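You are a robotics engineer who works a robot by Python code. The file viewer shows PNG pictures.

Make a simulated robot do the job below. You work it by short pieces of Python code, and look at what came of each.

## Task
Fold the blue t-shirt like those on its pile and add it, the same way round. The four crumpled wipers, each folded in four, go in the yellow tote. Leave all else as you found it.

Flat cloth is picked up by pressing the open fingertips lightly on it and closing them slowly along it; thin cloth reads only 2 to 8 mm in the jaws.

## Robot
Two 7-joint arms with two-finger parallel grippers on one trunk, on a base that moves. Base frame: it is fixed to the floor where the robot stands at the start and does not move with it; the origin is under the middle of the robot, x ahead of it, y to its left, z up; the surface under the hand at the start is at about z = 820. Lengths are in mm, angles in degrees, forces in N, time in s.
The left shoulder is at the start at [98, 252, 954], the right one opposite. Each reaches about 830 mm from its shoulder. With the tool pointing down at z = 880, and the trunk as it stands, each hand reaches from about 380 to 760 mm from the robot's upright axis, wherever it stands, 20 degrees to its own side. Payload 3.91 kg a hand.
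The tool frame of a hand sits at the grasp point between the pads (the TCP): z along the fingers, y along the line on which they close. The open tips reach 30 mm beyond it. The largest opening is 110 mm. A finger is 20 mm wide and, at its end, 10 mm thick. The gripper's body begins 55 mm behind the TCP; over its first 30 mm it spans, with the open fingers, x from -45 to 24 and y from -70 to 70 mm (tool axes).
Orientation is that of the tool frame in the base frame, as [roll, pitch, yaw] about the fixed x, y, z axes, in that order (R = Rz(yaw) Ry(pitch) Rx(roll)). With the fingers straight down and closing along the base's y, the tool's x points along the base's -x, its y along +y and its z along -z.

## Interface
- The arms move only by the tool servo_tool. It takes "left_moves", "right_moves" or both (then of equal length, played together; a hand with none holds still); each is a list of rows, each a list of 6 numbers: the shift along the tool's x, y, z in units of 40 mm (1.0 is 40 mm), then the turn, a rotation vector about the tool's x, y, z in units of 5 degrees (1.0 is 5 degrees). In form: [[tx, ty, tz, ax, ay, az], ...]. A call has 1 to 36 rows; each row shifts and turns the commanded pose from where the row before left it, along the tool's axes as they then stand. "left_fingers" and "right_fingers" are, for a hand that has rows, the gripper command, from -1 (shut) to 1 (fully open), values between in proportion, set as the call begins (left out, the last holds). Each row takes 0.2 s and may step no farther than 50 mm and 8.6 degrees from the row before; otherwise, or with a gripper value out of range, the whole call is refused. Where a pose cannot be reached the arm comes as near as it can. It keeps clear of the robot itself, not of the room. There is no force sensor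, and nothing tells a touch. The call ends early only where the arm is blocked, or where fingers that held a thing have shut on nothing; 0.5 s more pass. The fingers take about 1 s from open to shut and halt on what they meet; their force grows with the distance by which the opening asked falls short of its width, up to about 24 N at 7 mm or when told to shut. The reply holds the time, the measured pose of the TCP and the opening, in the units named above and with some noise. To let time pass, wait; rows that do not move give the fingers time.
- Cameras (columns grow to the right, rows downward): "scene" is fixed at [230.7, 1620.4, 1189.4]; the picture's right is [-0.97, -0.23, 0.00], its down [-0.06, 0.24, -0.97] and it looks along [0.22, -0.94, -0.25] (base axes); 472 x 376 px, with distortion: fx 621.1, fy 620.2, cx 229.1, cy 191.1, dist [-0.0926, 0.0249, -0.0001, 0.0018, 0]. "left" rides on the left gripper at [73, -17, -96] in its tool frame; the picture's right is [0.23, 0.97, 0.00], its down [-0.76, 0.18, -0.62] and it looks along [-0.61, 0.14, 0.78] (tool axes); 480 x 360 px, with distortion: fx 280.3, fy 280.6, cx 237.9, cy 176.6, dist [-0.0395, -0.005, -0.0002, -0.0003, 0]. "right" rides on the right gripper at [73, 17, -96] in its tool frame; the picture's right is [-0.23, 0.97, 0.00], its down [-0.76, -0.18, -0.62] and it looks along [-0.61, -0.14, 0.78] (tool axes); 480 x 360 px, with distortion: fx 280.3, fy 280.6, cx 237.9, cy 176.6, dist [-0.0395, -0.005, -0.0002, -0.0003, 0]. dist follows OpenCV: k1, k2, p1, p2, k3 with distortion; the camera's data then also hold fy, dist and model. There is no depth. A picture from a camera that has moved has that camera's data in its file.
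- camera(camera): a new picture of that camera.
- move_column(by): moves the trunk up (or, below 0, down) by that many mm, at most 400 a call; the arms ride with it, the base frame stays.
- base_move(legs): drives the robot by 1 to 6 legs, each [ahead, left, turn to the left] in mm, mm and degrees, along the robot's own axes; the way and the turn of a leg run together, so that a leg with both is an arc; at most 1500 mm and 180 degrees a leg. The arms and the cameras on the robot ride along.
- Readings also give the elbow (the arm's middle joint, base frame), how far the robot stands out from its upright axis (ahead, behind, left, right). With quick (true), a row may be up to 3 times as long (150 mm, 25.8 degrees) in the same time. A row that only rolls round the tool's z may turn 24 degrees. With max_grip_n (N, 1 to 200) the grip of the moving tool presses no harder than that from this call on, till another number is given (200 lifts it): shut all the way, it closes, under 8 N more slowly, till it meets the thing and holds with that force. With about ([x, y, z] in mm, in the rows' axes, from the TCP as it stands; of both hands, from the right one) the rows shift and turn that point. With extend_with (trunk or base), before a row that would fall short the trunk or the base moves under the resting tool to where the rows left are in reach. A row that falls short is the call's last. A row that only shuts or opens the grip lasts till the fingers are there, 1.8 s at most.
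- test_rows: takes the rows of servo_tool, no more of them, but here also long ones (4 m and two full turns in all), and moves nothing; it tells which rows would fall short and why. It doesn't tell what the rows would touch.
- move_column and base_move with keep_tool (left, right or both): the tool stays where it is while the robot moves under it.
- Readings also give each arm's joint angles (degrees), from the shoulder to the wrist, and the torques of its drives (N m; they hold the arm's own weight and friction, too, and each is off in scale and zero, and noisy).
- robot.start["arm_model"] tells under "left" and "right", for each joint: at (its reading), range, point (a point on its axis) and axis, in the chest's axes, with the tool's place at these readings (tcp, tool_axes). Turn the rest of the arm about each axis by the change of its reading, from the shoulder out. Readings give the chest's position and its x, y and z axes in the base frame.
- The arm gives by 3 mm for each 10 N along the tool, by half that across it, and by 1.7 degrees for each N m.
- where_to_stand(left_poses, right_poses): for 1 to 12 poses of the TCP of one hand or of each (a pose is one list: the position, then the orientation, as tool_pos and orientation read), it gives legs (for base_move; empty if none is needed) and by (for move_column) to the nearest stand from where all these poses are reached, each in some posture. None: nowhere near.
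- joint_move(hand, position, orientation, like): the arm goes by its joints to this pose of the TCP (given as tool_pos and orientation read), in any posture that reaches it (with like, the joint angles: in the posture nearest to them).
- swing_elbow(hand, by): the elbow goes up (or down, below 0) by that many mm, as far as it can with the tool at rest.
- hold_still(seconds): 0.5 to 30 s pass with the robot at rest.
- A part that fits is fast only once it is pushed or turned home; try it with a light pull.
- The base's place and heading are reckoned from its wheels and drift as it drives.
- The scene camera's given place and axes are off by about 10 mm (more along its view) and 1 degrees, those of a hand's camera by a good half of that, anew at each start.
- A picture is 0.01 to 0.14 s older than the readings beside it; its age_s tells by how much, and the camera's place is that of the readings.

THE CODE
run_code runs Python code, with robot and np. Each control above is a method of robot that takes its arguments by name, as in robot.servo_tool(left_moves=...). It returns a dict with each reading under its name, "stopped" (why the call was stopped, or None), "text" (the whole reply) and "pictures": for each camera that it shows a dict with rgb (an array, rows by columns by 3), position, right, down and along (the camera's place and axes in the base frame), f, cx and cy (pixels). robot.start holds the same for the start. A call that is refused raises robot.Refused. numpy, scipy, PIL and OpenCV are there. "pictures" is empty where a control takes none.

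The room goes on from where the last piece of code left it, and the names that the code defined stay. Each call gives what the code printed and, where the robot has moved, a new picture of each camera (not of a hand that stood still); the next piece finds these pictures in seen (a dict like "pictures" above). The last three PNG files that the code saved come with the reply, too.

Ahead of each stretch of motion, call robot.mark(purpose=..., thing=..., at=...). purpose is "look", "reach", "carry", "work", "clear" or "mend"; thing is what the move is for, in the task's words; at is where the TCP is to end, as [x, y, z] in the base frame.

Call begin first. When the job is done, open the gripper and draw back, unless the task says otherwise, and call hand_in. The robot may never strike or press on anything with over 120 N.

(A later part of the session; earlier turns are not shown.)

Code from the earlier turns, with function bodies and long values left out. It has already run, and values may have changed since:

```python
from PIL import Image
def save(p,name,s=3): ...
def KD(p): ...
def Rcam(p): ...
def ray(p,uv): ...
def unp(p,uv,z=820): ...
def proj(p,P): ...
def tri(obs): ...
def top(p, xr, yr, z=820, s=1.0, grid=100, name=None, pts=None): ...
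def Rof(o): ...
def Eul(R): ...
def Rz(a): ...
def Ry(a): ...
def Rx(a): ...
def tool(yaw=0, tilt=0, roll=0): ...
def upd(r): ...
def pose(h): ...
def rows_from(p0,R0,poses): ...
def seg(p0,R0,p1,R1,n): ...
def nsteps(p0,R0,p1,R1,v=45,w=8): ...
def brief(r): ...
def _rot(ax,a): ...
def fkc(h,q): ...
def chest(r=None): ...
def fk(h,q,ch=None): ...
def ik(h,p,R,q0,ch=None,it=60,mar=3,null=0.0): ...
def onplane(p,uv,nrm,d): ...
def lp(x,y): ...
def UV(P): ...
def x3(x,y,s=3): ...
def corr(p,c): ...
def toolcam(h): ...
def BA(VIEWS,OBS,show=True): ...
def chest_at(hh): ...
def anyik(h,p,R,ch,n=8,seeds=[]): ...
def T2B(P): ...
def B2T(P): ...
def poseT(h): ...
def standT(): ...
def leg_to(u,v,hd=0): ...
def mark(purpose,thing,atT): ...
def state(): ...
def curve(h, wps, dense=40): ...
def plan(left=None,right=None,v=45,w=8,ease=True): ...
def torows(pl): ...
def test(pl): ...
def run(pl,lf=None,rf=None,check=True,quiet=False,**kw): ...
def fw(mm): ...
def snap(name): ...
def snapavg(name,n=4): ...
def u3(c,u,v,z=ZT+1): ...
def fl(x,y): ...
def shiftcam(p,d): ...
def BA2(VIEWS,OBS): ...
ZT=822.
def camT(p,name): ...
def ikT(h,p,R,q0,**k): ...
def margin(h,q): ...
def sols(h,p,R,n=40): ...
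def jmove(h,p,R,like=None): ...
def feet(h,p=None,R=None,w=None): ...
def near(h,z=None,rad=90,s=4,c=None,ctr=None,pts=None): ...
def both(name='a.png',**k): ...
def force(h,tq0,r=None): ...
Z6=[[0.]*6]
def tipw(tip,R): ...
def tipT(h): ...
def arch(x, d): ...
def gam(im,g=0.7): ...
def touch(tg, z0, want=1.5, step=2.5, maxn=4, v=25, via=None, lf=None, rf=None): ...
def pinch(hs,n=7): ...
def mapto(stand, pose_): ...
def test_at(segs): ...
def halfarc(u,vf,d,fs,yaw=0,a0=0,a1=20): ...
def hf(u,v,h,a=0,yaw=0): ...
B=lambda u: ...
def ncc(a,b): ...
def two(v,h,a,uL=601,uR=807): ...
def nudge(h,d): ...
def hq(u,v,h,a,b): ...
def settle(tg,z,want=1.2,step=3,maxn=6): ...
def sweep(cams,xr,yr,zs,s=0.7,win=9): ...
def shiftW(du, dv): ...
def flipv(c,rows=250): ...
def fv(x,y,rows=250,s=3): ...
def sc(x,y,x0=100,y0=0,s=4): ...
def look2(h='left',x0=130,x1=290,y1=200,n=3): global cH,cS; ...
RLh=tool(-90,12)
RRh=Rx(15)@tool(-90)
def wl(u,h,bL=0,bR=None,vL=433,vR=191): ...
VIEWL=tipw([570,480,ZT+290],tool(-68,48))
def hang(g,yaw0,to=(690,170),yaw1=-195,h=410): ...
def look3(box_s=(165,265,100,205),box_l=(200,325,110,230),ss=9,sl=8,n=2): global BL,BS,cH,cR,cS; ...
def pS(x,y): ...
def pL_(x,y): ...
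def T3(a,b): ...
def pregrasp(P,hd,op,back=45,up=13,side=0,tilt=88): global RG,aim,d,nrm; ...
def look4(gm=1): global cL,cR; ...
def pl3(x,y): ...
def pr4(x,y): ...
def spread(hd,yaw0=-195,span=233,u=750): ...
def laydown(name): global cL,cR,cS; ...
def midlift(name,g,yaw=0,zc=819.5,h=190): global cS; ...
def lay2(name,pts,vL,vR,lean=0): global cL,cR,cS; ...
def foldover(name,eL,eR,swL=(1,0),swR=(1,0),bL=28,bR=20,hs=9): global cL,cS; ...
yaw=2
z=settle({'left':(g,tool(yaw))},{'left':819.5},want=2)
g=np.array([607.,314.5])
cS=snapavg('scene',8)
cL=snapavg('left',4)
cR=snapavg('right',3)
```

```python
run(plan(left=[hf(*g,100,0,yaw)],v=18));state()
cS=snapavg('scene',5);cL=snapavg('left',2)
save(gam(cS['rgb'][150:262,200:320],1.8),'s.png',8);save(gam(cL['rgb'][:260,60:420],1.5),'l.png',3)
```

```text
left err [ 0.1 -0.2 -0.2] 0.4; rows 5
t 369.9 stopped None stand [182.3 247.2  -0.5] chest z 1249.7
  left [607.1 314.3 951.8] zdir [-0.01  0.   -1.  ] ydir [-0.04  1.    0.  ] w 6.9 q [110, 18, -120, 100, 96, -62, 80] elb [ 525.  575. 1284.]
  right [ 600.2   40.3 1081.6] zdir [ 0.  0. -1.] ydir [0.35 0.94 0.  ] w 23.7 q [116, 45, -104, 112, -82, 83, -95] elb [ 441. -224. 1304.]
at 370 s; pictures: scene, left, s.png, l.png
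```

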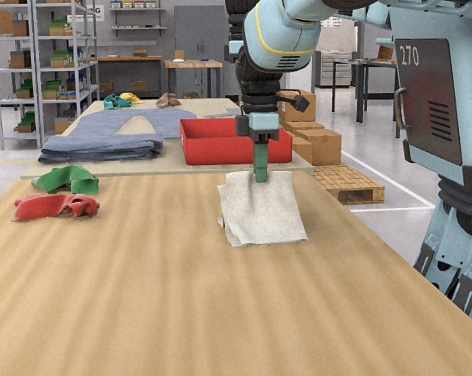

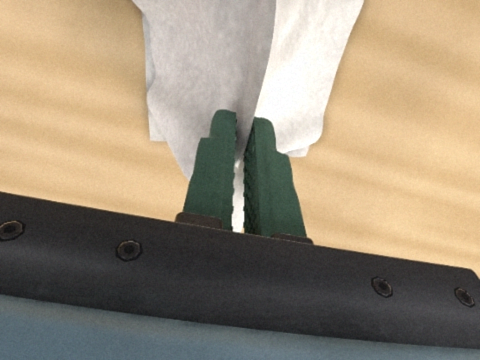

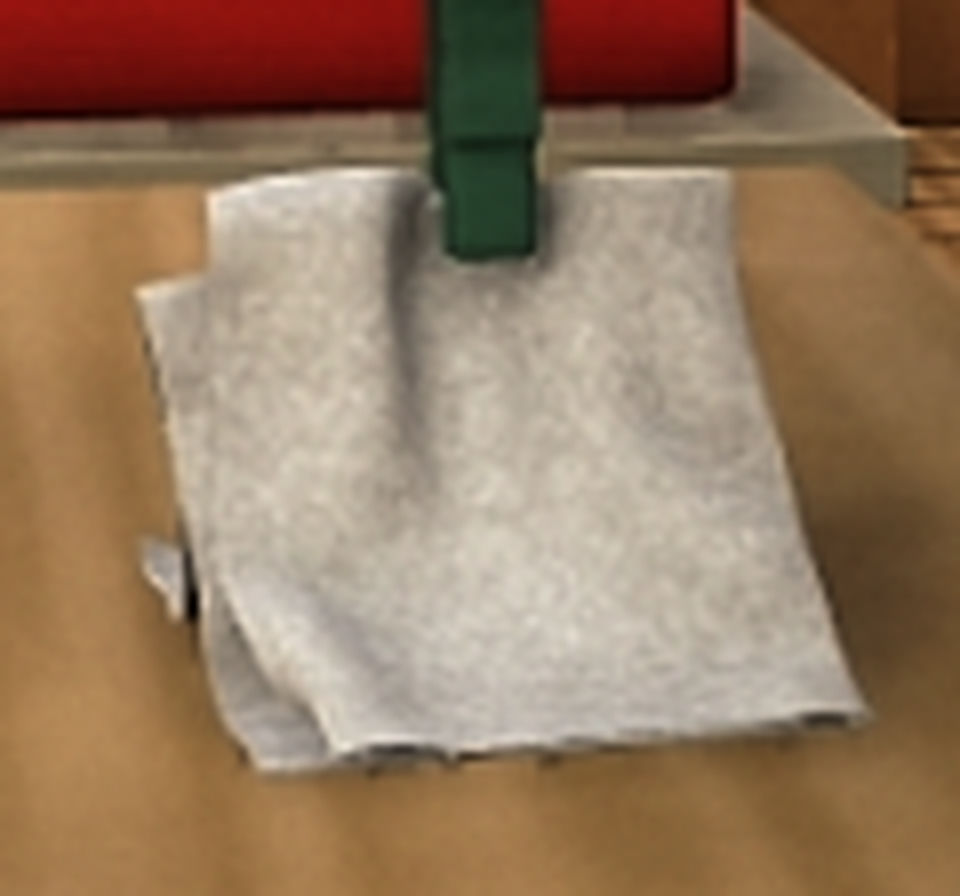

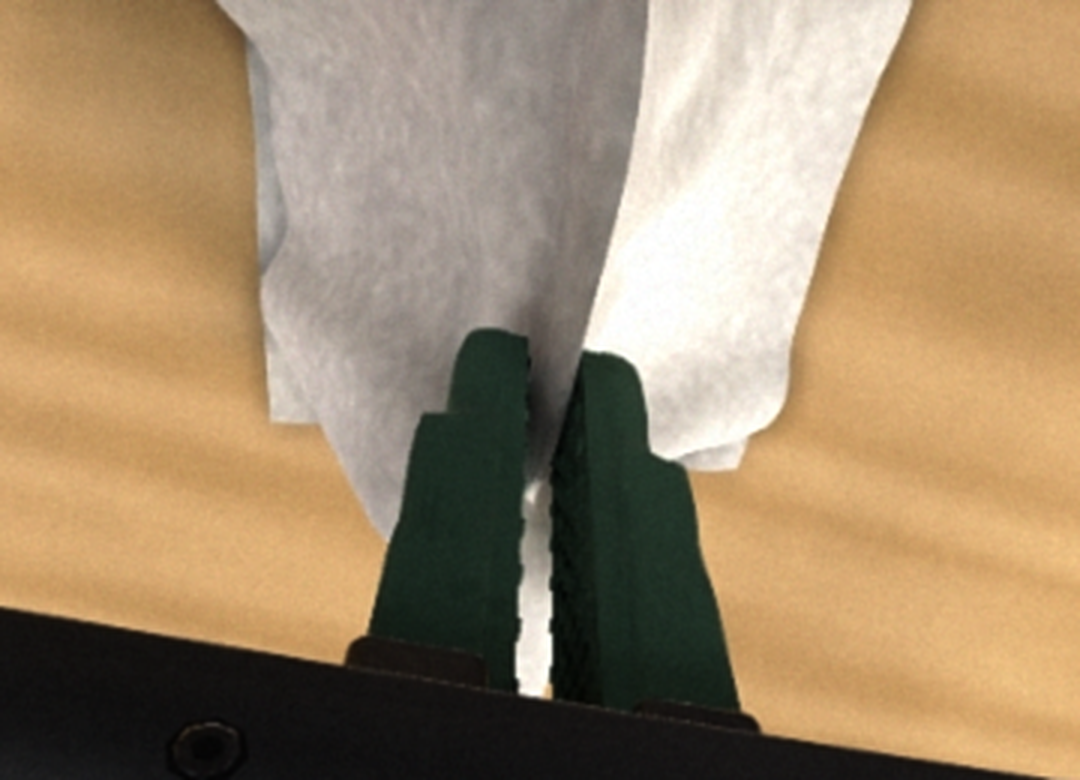

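```python
mark('carry','white wiper',[*g,1107])
run(plan(left=[hf(*g,255,0,yaw)],v=28));state()
cS=snapavg('scene',3)
save(gam(cS['rgb'][60:230,190:330],1.6),'s.png',5)
def asif(wp,st):
    # pose that is, from the present stand, what wp is from stand st
    s=standT();Rd=Rz(s[2]-st[2]);p,R=wp
    return (np.r_[s[:2],0]+Rd@(p-np.r_[st[0],st[1],0]),Rd@R)
pathL=[hf(1000,1125,185,24),hf(1000,1150,138,25),hf(1000,1225,88,24),hf(1000,1293,48,14),hf(1000,1331,22,4)]
for st in [(305,990,-25),(300,950,-20),(300,900,-15),(280,990,-25),(305,850,-10)]:
    pl=plan(left=[asif(w,st) for w in pathL],v=48,w=8.4)
    print(st,len(pl['left']),test(pl)[:300])
```

```text
left err [-0.6  0.1  0.2] 0.1; rows 7
t 372.2 stopped None stand [182.3 247.2  -0.5] chest z 1250.8
  left [ 606.4  314.6 1107.2] zdir [ 0. -0. -1.] ydir [-0.03  1.   -0.  ] w 2.4 q [124, 22, -110, 102, 110, -75, 76] elb [ 497.  596. 1365.]
  right [ 599.9   40.1 1081.1] zdir [ 0.  0. -1.] ydir [0.35 0.94 0.  ] w 23.7 q [116, 45, -104, 112, -82, 83, -95] elb [ 441. -223. 1305.]
(305, 990, -25) 16 every row is in reach
(300, 950, -20) 16 left hand would fall short: row 15 (row 15: the arm is stretched; short by 10.0 mm and 2.0 degrees; the last pose is in reach with the trunk moved by -100.0 mm; with extend_with the robot looks for a place from which the rows are in reach)
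(300, 900, -15) 16 left hand would fall short: row 12, 13, 14, 15 (row 12: the arm is stretched; short by 19.0 mm and 0.0 degrees; the last pose is in reach with the trunk moved by -50.0 mm; with extend_with the robot looks for a place from which the rows are in reach)
(280, 990, -25) 16 every row is in reach
(305, 850, -10) 16 left hand would fall short: row 10, 11, 12, 13, 14, 15 (row 10: the arm is stretched; short by 20.0 mm and 2.0 degrees; the last pose is in reach with the trunk moved by -150.0 mm; with extend_with the robot looks for a place from which the rows are in reach)
at 375 s; pictures: scene, left, s.png
```

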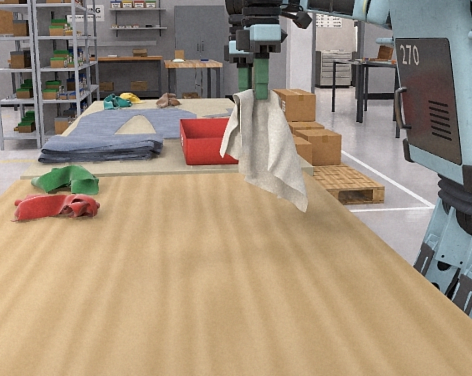

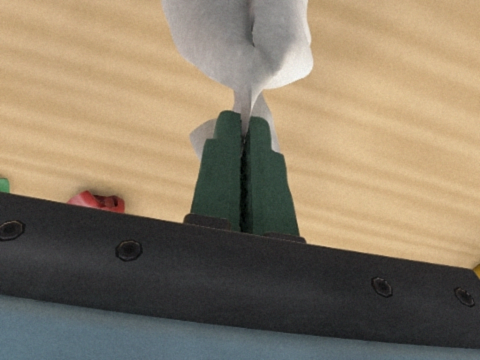

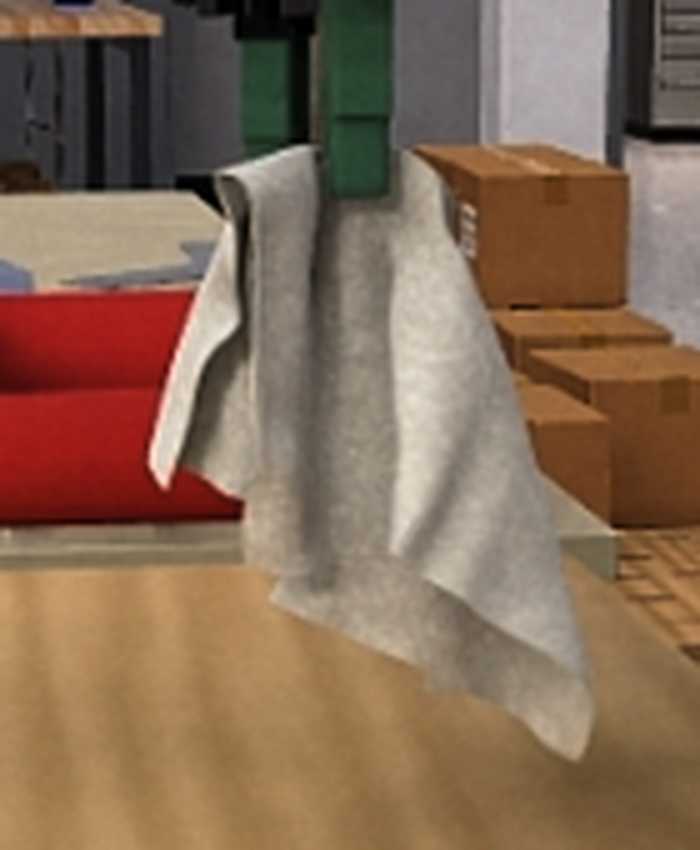

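```python
mark('mend','white wiper',[715,314,860])
w=[hf(580,314,222,0,2),hf(600,314,165,0,2),hf(650,314,105,0,2),hf(695,314,50,0,2),hf(715,314,12,0,2)]
run(plan(left=w,v=[25,22,22,22,16]));state()
cS=snapavg('scene',3);cL=snapavg('left',2)
save(gam(cS['rgb'][160:285,150:350],1.6),'s.png',5);save(gam(cL['rgb'],1.5),'l.png',2)
```

```text
left err [0.1 0.8 0.5] 0.3; rows 16
t 378.4 stopped None stand [182.3 247.2  -0.5] chest z 1250.4
  left [715.1 314.8 864.5] zdir [ 0.  0. -1.] ydir [-0.04  1.    0.  ] w 2.4 q [95, 8, -119, 62, 99, -61, 56] elb [ 531.  516. 1198.]
  right [ 600.    40.2 1081.4] zdir [ 0.  0. -1.] ydir [0.35 0.94 0.  ] w 23.7 q [116, 45, -104, 112, -82, 83, -95] elb [ 441. -223. 1305.]
at 378 s; pictures: scene, left, s.png, l.png
```

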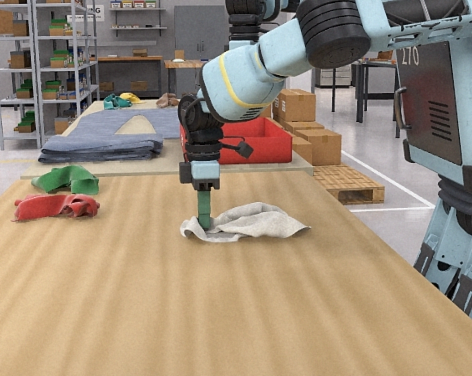

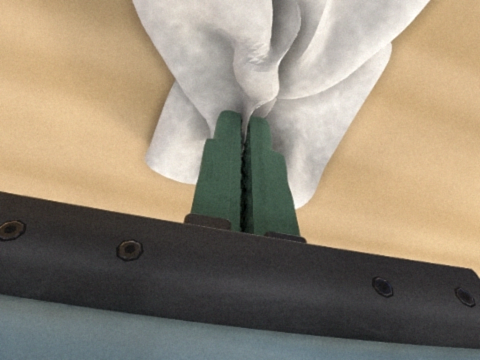

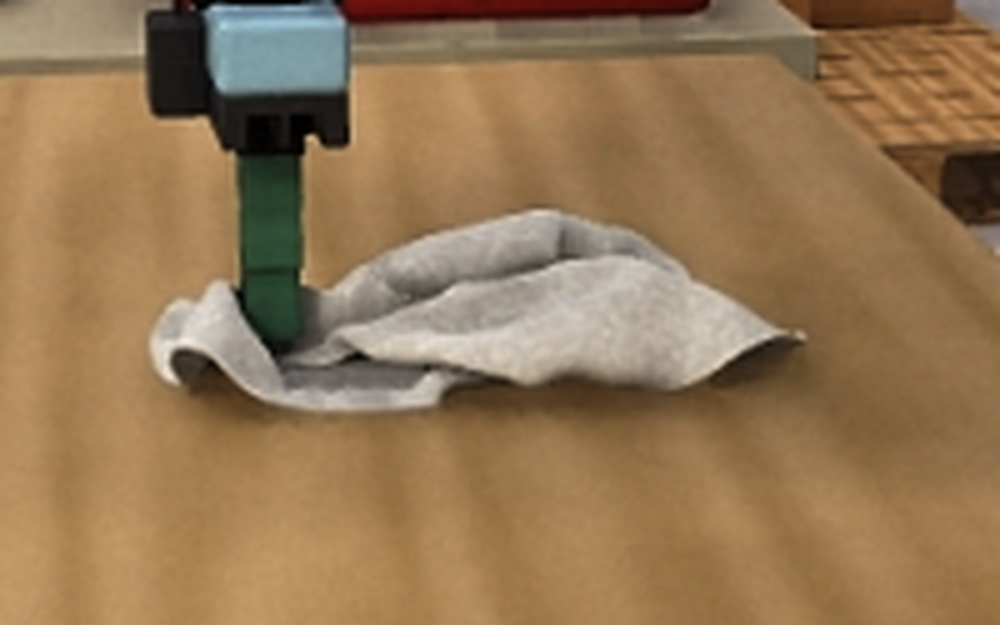

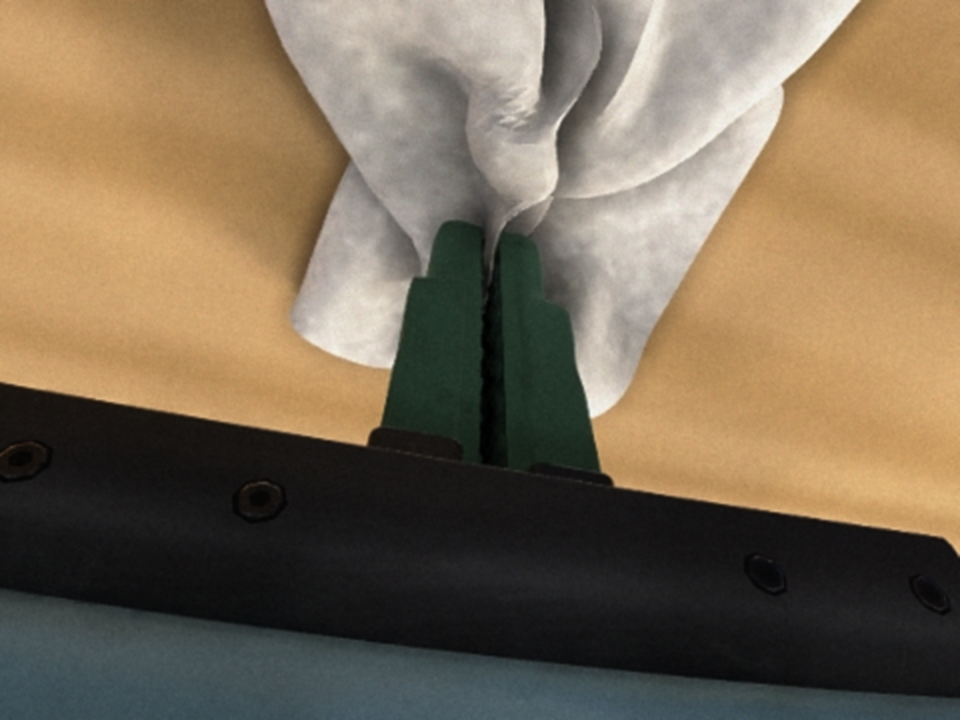

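```python
upd(robot.servo_tool(left_moves=Z6,left_fingers=fw(36)))
mark('mend','white wiper',[545,380,1050])
run(plan(left=[hf(712,316,70,0,0),hf(620,350,170,0,-12),hf(540,380,200,0,-25)],v=[30,45,45]));state()
cS=snapavg('scene',3);cL=snapavg('left',3)
save(gam(cS['rgb'][180:265,165:335],1.6),'s.png',6)
Image.fromarray(gam(top(cL,(460,780),(160,480),z=ZT+5,s=3,grid=50),1.5)).save('a.png')
```

```text
left err [ 0.6  0.2 -0.4] 0.4; rows 9
t 381.3 stopped None stand [182.3 247.2  -0.5] chest z 1250.4
  left [ 540.6  380.2 1051.6] zdir [ 0.01 -0.   -1.  ] ydir [0.42 0.91 0.  ] w 35.4 q [123, 35, -116, 123, 99, -70, 58] elb [ 474.  664. 1343.]
  right [ 600.    40.2 1081.2] zdir [ 0.  0. -1.] ydir [0.35 0.94 0.  ] w 23.7 q [116, 45, -104, 112, -82, 83, -95] elb [ 441. -224. 1304.]
at 381 s; pictures: scene, left, s.png, a.png
```

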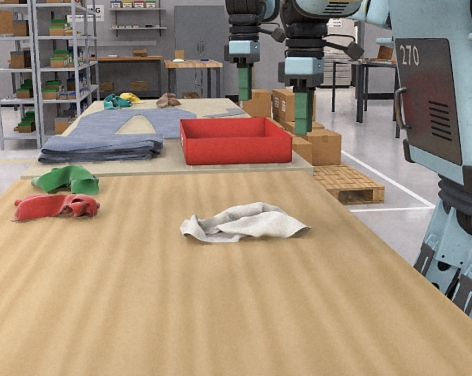

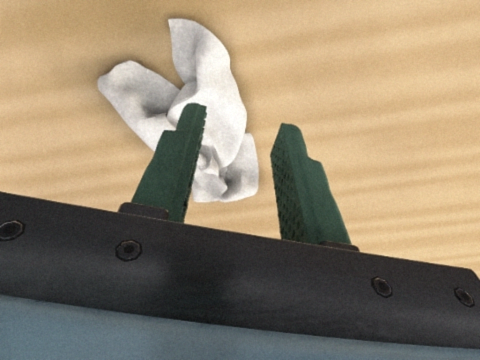

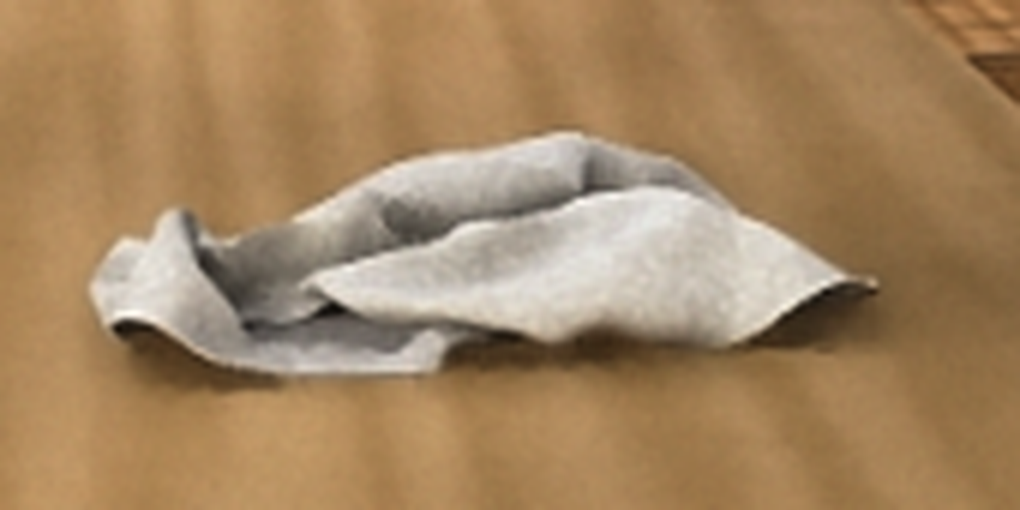

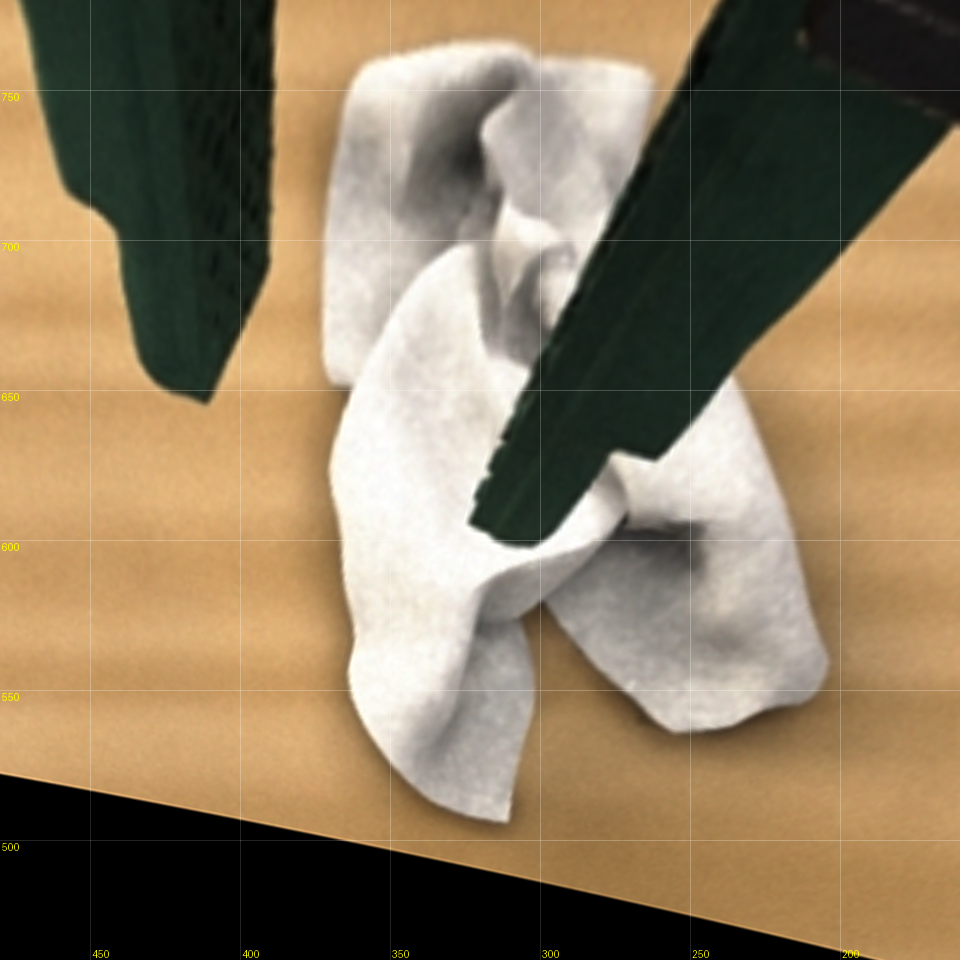

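```python
cL=snapavg('left',6);cS=snapavg('scene',6)
save(gam(cL['rgb'][5:145,85:255],2.0),'l.png',7)
Pc,e=tri([(cS,(165+877/6-.5,180+285/6-.5)),(cL,(168,19))]);print(Pc,e)
```

```text
[507.49778592 310.67784481 826.85477985] [array([0.7, 0.2]), array([0. , 1.5])]
at 381 s; pictures: l.png
```

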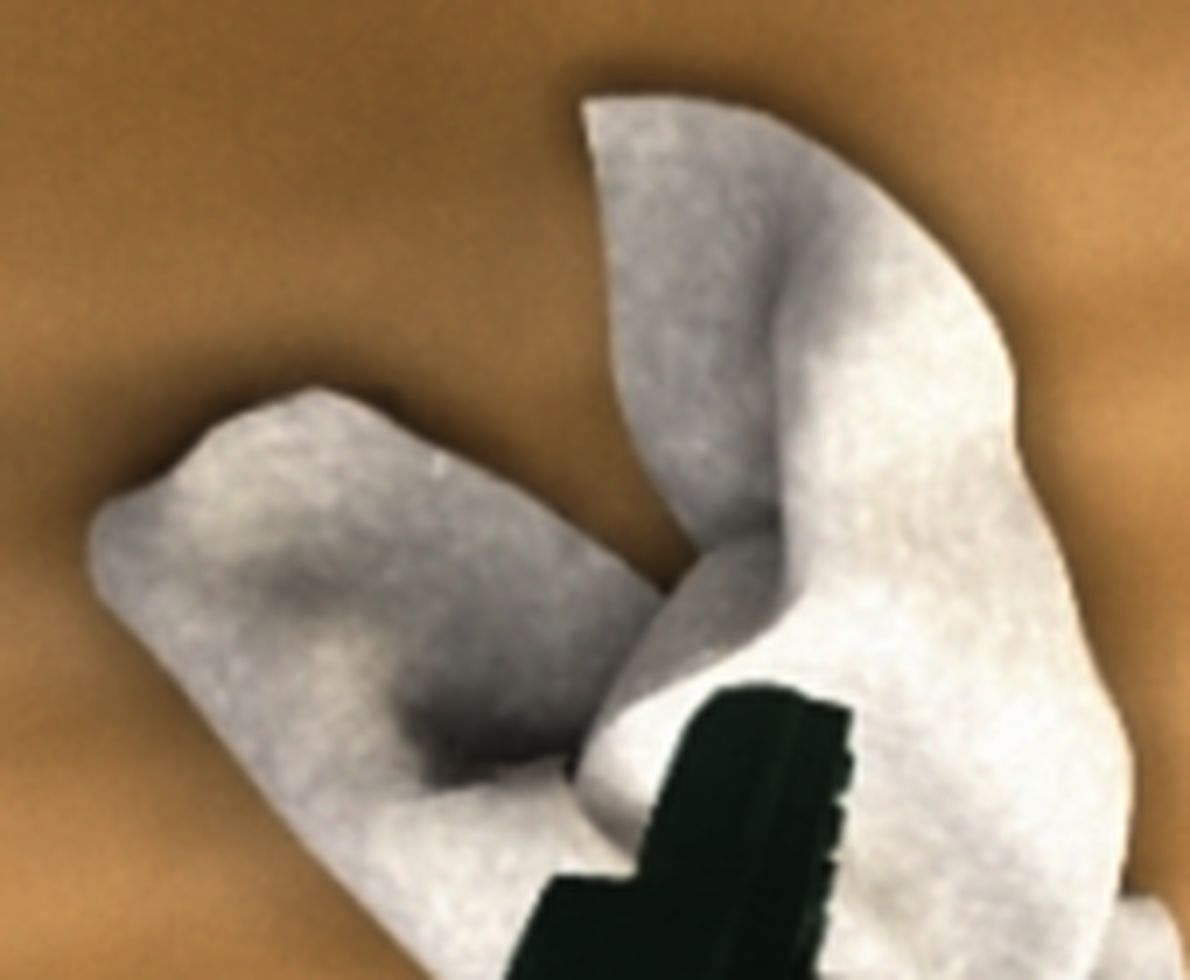

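```python
g=np.array([529.,331.]);yaw=-7
mark('mend','white wiper',[*g,852])
run(plan(left=[hf(*g,90,0,yaw),hf(*g,22,0,yaw)],v=[45,28]),lf=fw(34))
z=settle({'left':(g,tool(yaw))},{'left':819.5},want=1.5)
pinch(['left']);pinch(['left'],200)
state()
cL=snapavg('left',2);save(gam(cL['rgb'][:260,60:420],1.6),'l.png',3)
```

```text
left err [-1.7 -0.3 -0.9] 0.3; rows 7
give {'left': 2.5} tip z {'left': 822.0}
pinch {'left': 7.2} None 386.9
pinch {'left': 7.2} None 387.2
t 387.2 stopped None stand [182.3 247.2  -0.5] chest z 1250.1
  left [529.9 330.8 852.3] zdir [-0. -0. -1.] ydir [ 0.12  0.99 -0.  ] w 7.2 q [100, 19, -127, 109, 75, -56, 88] elb [ 523.  582. 1222.]
  right [ 599.7   40.  1081.3] zdir [ 0.  0. -1.] ydir [0.35 0.94 0.  ] w 23.7 q [116, 45, -104, 112, -82, 83, -95] elb [ 441. -224. 1304.]
at 387 s; pictures: scene, left, l.png
```

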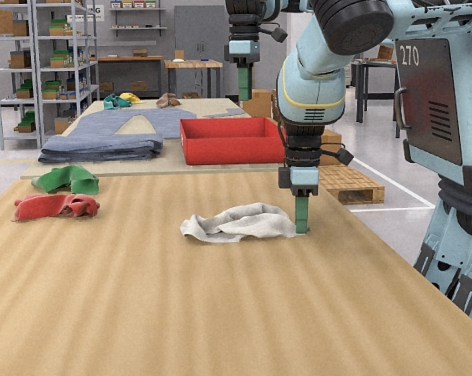

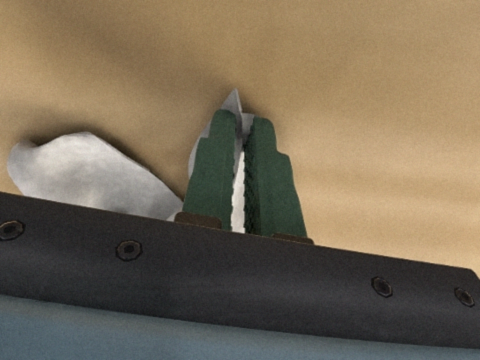

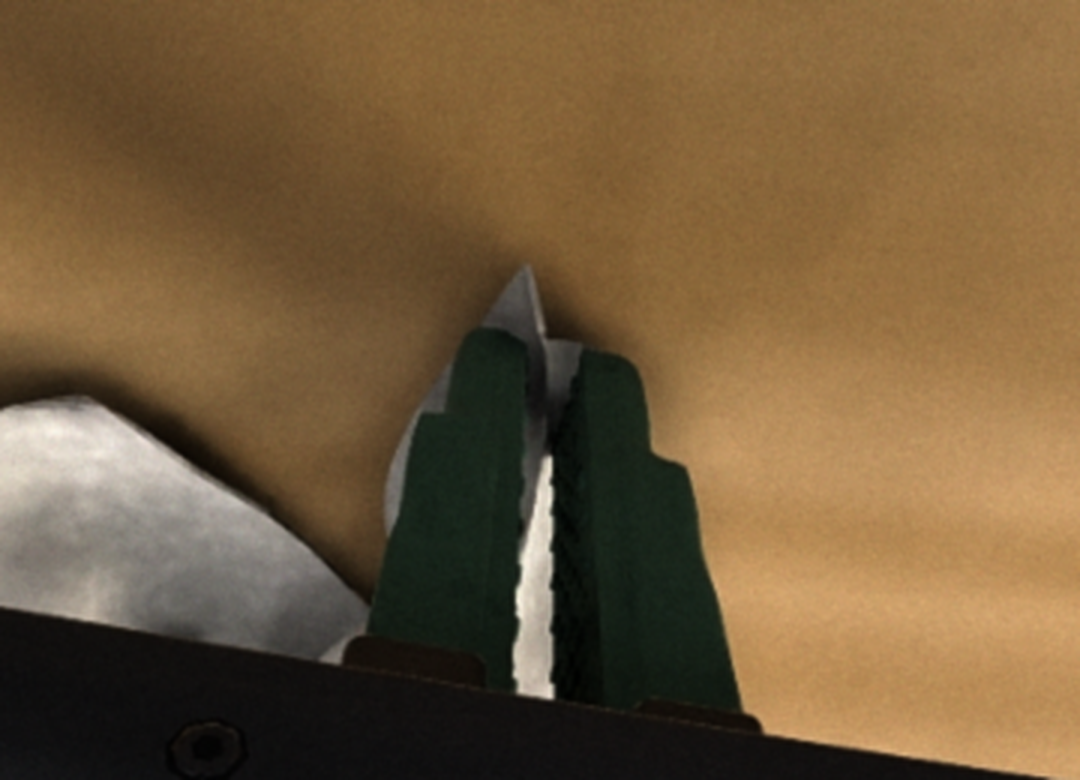

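```python
mark('mend','white wiper',[545,225,985])
pl=plan(left=[hf(529,335,45,0,-12),hf(525,400,100,0,-45),hf(520,470,110,0,-75)],right=[hf(592,55,228,0,-35),hf(565,130,190,0,-85),hf(535,215,135,0,-130)],v=[25,35,35],w=8.4)
run(pl,rf=fw(34));state()
cS=snapavg('scene',3);cR=snapavg('right',3)
save(gam(cS['rgb'][160:265,165:335],1.6),'s.png',6)
Image.fromarray(gam(top(cR,(460,700),(160,400),z=ZT+5,s=4,grid=20),1.5)).save('a.png')
```

```text
left err [ 0.6  0.6 -2.3] 0.3; right err [-0.9 -0.3 -0.6] 0.5; rows 15
t 390.7 stopped None stand [182.3 247.1  -0.5] chest z 1250.6
  left [520.6 470.6 959.7] zdir [-0. -0. -1.] ydir [ 0.97  0.26 -0.  ] w 2.4 q [113, 50, -124, 128, 81, -66, 3] elb [ 433.  737. 1278.]
  right [534.1 214.7 986.4] zdir [-0.01 -0.   -1.  ] ydir [ 0.77 -0.64 -0.  ] w 33.6 q [108, 16, -110, 111, -90, 71, 43] elb [ 520.  -76. 1277.]
at 391 s; pictures: scene, right, left, s.png, a.png
```

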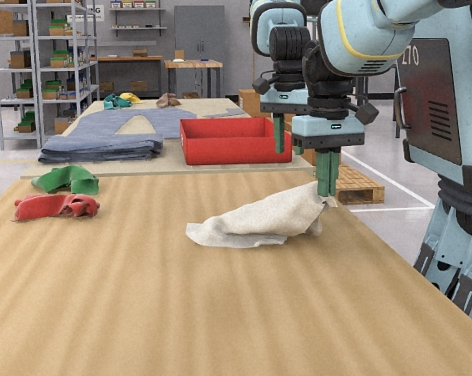

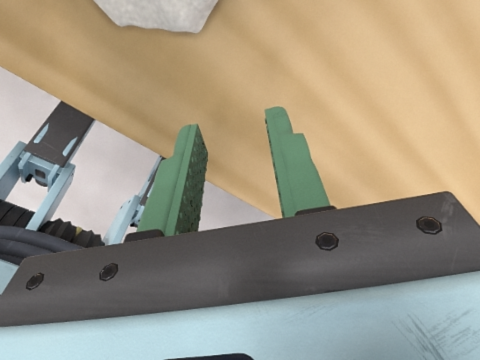

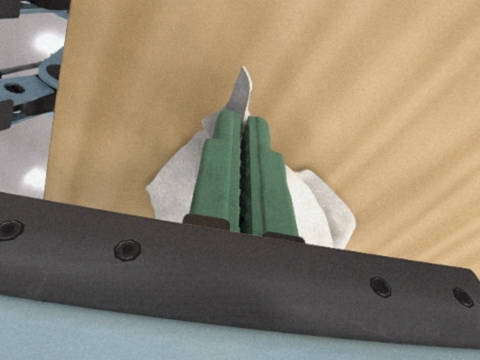

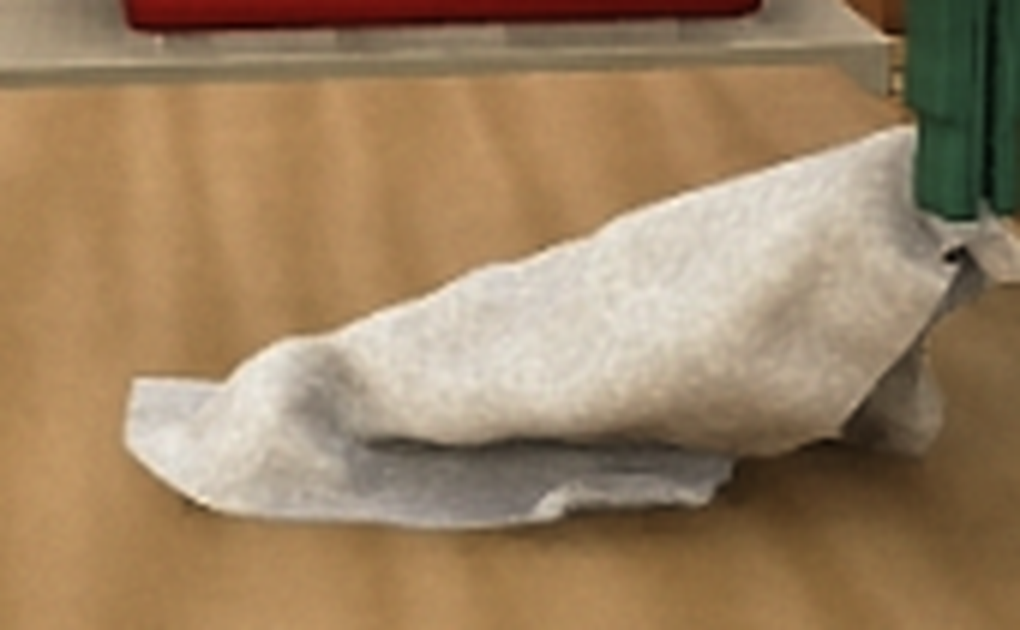

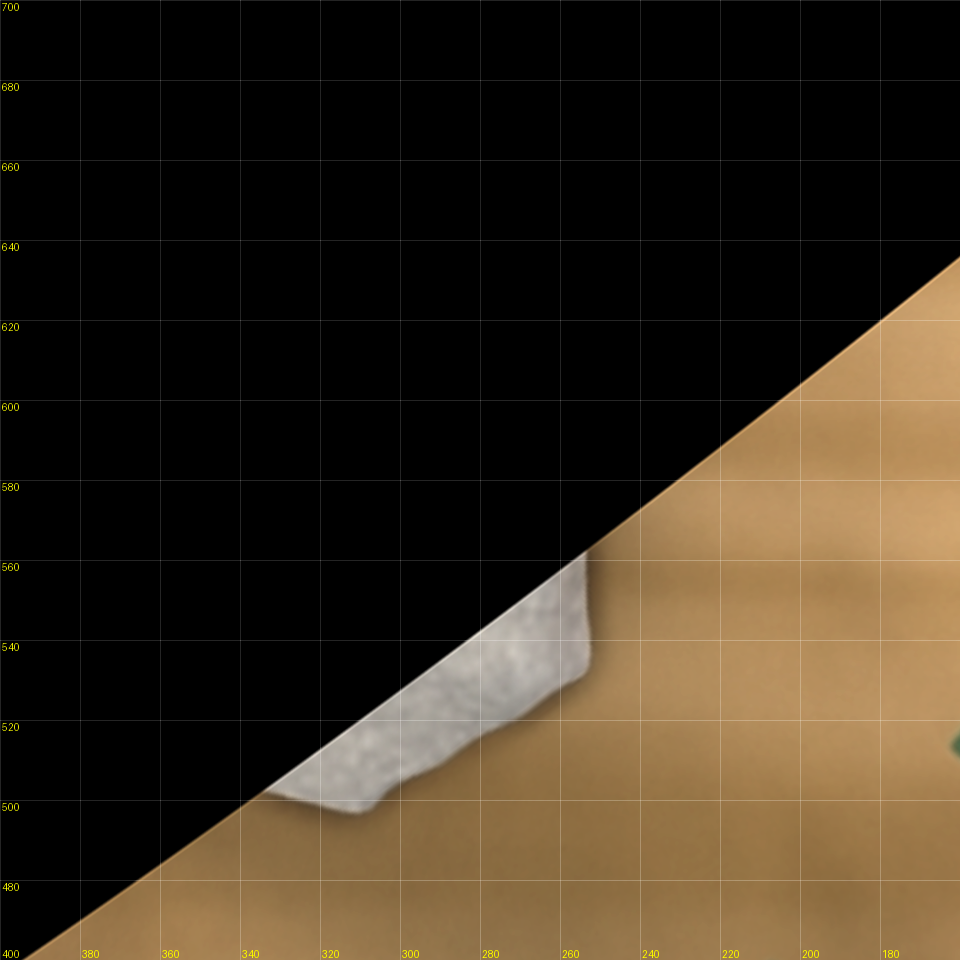

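```python
cL=snapavg('left',5);cR=snapavg('right',5)
save(gam(cL['rgb'][50:260,120:380],1.8),'l.png',4);save(gam(cR['rgb'][:70,70:250],1.3),'r.png',6)
print(unp(cL,[(146,187),(152,215),(160,165),(200,130)],ZT+5).round(0))
```

```text
[[491. 311. 827.]
 [510. 272. 827.]
 [494. 347. 827.]
 [514. 403. 827.]]
at 391 s; pictures: l.png, r.png
```

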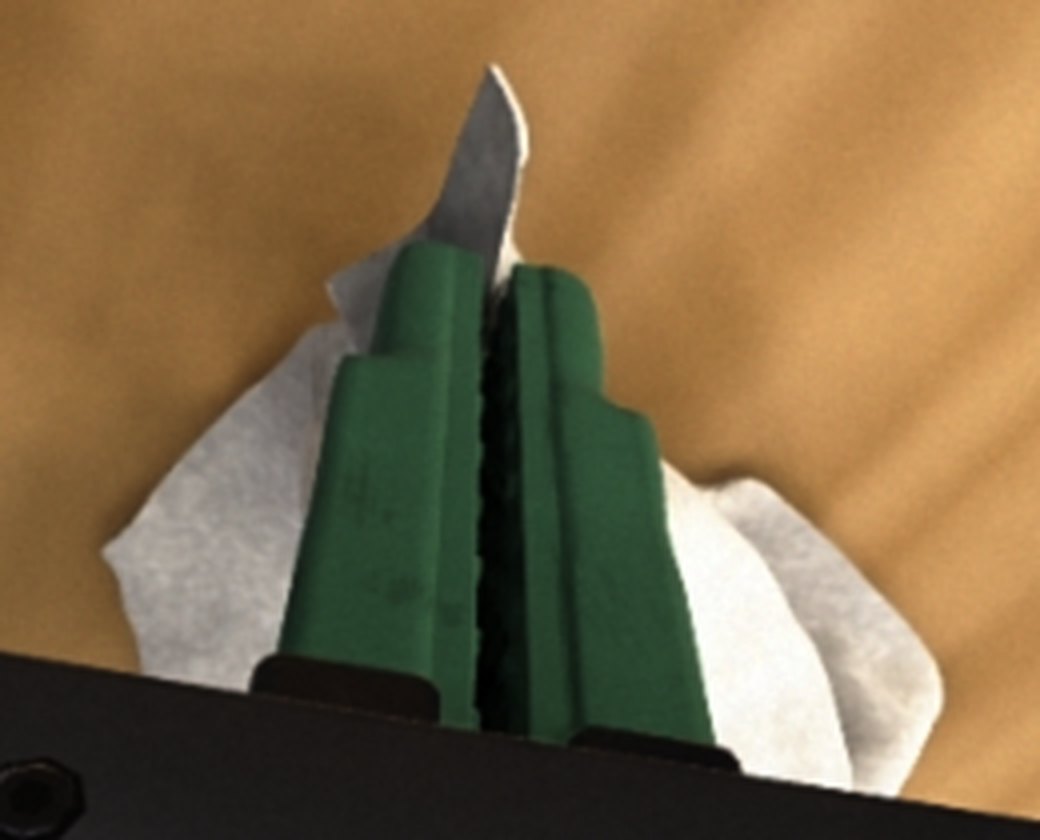

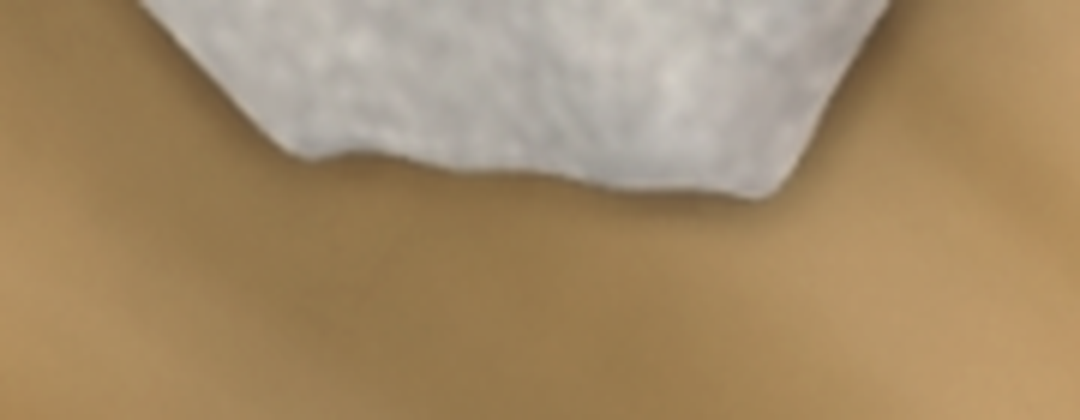

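```python
print([ (j['range']) for j in robot.start['arm_model']['right']['joints']] if 'joints' in robot.start['arm_model']['right'] else robot.start['arm_model']['right'])
print(VIEWL[0].round(0),VIEWL[1].round(2));print(RLh.round(2),RRh.round(2))
def RH(hd,tilt=88): return tool(hd-180,-tilt)
Lw=[hf(550,460,200,0,-80),hf(630,440,340,0,-86),hf(690,425,412,0,-90)]
Rw=[tipw([545,205,ZT+145],RH(56,22)),tipw([580,195,ZT+160],RH(66,52)),tipw([625,200,ZT+165],RH(75,80))]
pl=plan(left=Lw,right=Rw,v=32);print(len(pl['left']),test(pl))
for hd in (60,75,90,105):
    for P in ([690,400,975],[730,380,975],[650,420,975]):
        pl2=plan(left=Lw+[Lw[-1]],right=Rw+[tipw(P,RH(hd))],v=48,w=8.5);print(hd,P,test(pl2)[:200])
```

```text
{'at': [161.45, -3.68, -78.37, 73.03, -60.03, 106.3, -95.45], 'range': [[-66.0, 170.0], [-23.0, 147.0], [-147.0, 147.0], [2.0, 144.0], [-164.0, 164.0], [-115.0, 115.0], [-172.0, 172.0]], 'point': [[20.0, -182.0, 0.0], [20.0, -252.0, 0.0], [51.7, -245.6, 94.5], [119.3, -201.3, 315.0], [119.5, -114.3, 369.7], [96.7, 84.9, 428.3], [131.1, 85.3, 385.3]], 'axis': [[0.0, -1.0, 0.0], [0.9481, 0.0, -0.3181], [0.3175, 0.0641, 0.9461], [-0.9245, -0.2011, 0.3238], [-0.1092, 0.9536, 0.2805], [-0.7783, 0.0936, -0.6209], [0.6242, 0.007, -0.7813]], 'slides': [False, False, False, False, False, False, False], 'tcp': [215.3, 86.2, 279.8], 'tool_axes': [[-0.7813, -0.0014, -0.6242], [-0.0055, 1.0, 0.0046], [0.6242, 0.007, -0.7813]]}
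[ 562.  501. 1132.] [[-0.25  0.93  0.28]
 [ 0.62  0.37 -0.69]
 [-0.74  0.   -0.67]]
[[-0.    1.    0.  ]
 [ 0.98  0.   -0.21]
 [-0.21  0.   -0.98]] [[-0.    1.    0.  ]
 [ 0.97  0.    0.26]
 [ 0.26  0.   -0.97]]
13 every row is in reach
60 [690, 400, 975] every row is in reach
60 [730, 380, 975] every row is in reach
60 [650, 420, 975] every row is in reach
75 [690, 400, 975] every row is in reach
75 [730, 380, 975] every row is in reach
75 [650, 420, 975] every row is in reach
90 [690, 400, 975] every row is in reach
90 [730, 380, 975] every row is in reach
90 [650, 420, 975] every row is in reach
105 [690, 400, 975] every row is in reach
105 [730, 380, 975] right hand would fall short: row 15, 16 (row 15: the arm is stretched; short by 4.0 mm and 0.0 degrees; the last pose is in reach with the trunk moved by -100.0 mm; with extend_with the robot looks fo
105 [650, 420, 975] every row is in reach
at 391 s; pictures: scene
```

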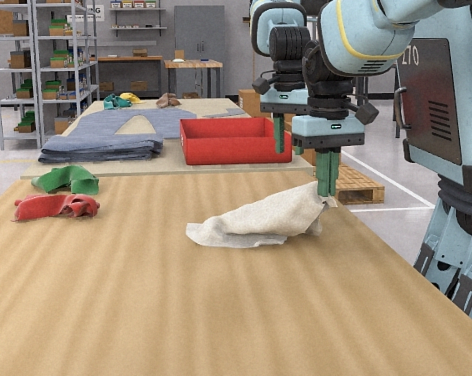

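```python
mark('mend','white wiper',Lw[-1][0])
run(plan(left=Lw,right=Rw,v=30),rf=fw(60))
upd(robot.hold_still(seconds=2.5));state()
cS=snapavg('scene',3);cR=snapavg('right',3);cL=snapavg('left',2)
save(gam(cS['rgb'][:260,150:290],1.4),'s.png',4);save(gam(cR['rgb'][::-1,::-1],1.2),'r.png',2);save(gam(cL['rgb'][:260,100:400],1.4),'l.png',3)
```

```text
left err [-2.  -2.   1.3] 0.5; right err [ 0.5 -0.5  1.2] 0.3; rows 14
t 396.8 stopped None stand [182.3 247.2  -0.5] chest z 1250.2
  left [ 688.1  423.1 1264.3] zdir [ 0. -0. -1.] ydir [ 1.   -0.01  0.  ] w 2.4 q [132, 29, -104, 78, 116, -98, -42] elb [ 467.  632. 1400.]
  right [617.8 171.1 993. ] zdir [ 0.25  0.95 -0.17] ydir [ 0.97 -0.26  0.  ] w 59.7 q [88, 48, -113, 106, -142, -21, 28] elb [ 427. -236. 1180.]
at 399 s; pictures: scene, right, left, s.png, r.png, l.png
```

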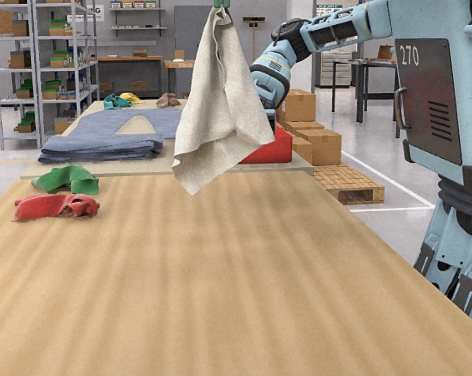

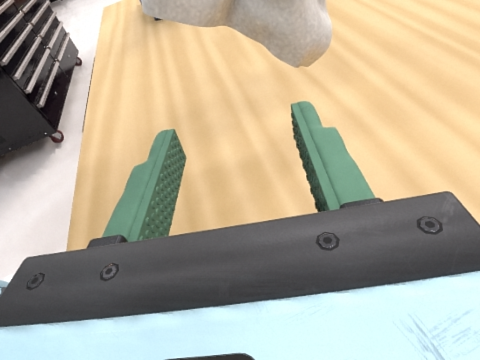

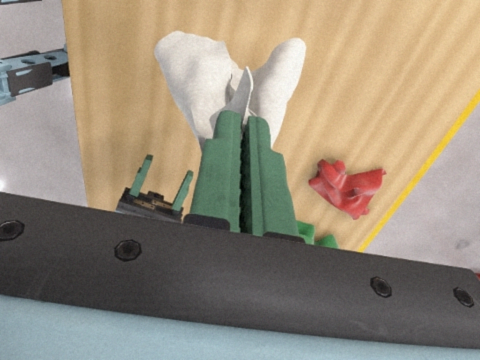

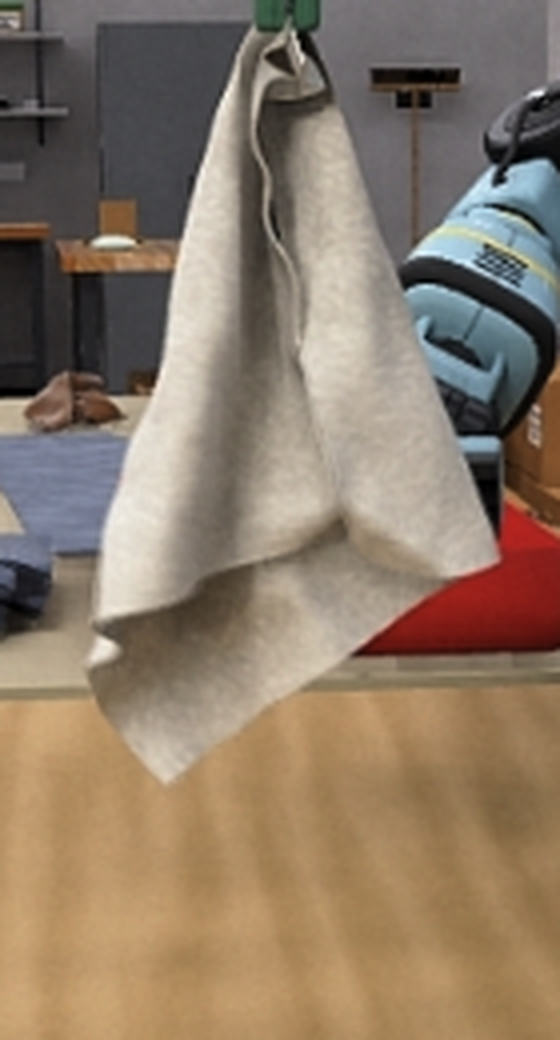

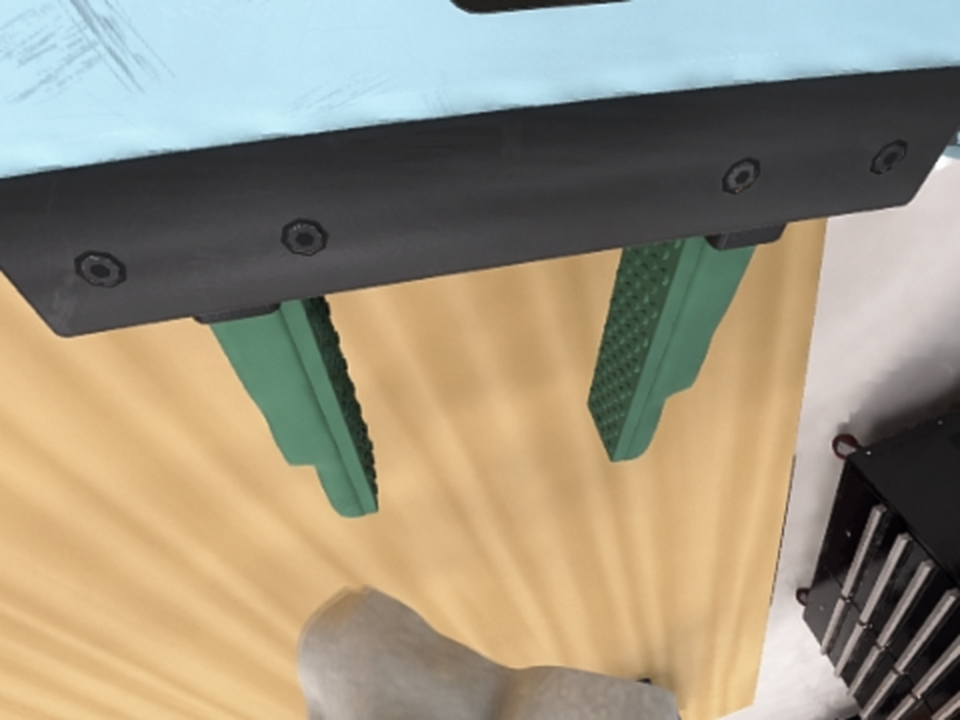

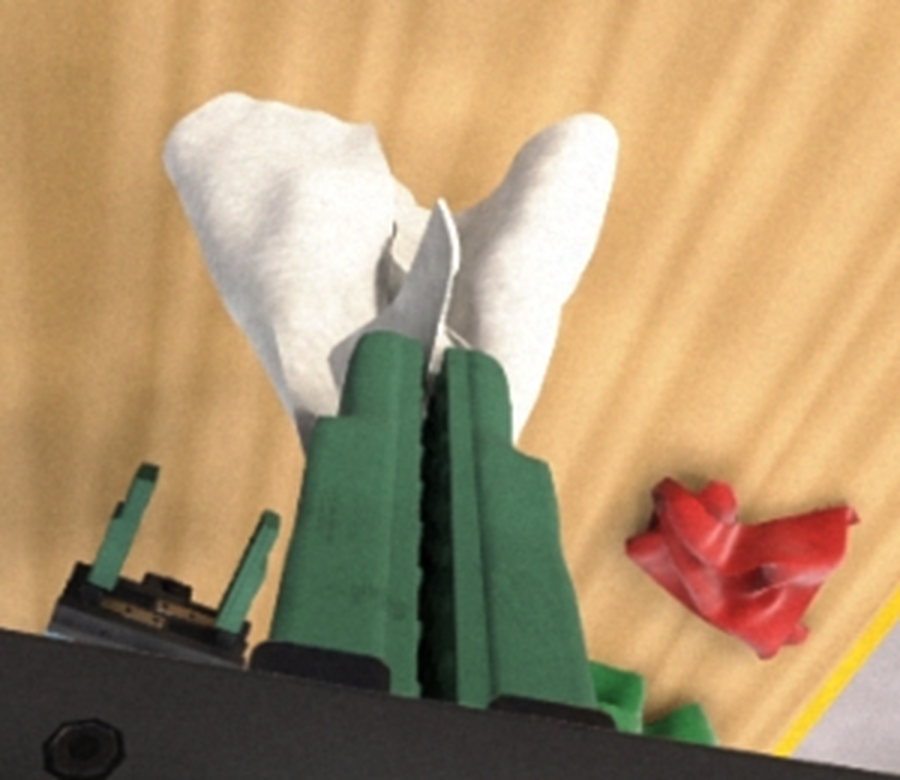

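```python
cS=snapavg('scene',6);cL=snapavg('left',4);cR=snapavg('right',3)
save(gam(cS['rgb'][70:200,165:285],1.9),'s.png',8);save(gam(cL['rgb'][20:150,145:315],2.6),'l.png',6)
for a,b in [((234.5,129.5),(223.5,41.2)),((273.7,139.5),(155,50)),((261,144),(176,31)),((174,155),(303,42))]:
    P,e=tri([(cS,a),(cL,b)]);print(P.round(0),e,np.linalg.norm(P-tipT('left')).round(0))
P,e=tri([(cS,(191.5,195)),(cR,(300,66))]);print(P.round(0),e,np.linalg.norm(P-tipT('left')).round(0))
```

```text
[ 670.  417. 1036.] [array([0.3, 0. ]), array([0.4, 0.2])] 199.0
[ 595.  384. 1013.] [array([ 1.3, -0.2]), array([2.1, 0.7])] 243.0
[ 619.  409. 1010.] [array([ 2.8, -0.4]), array([4.2, 1.5])] 235.0
[768. 428. 996.] [array([3.2, 0.7]), array([4.1, 1.7])] 251.0
[741. 368. 913.] [array([0.7, 0.3]), array([ 1.1, -0.8])] 330.0
at 399 s; pictures: s.png, l.png
```

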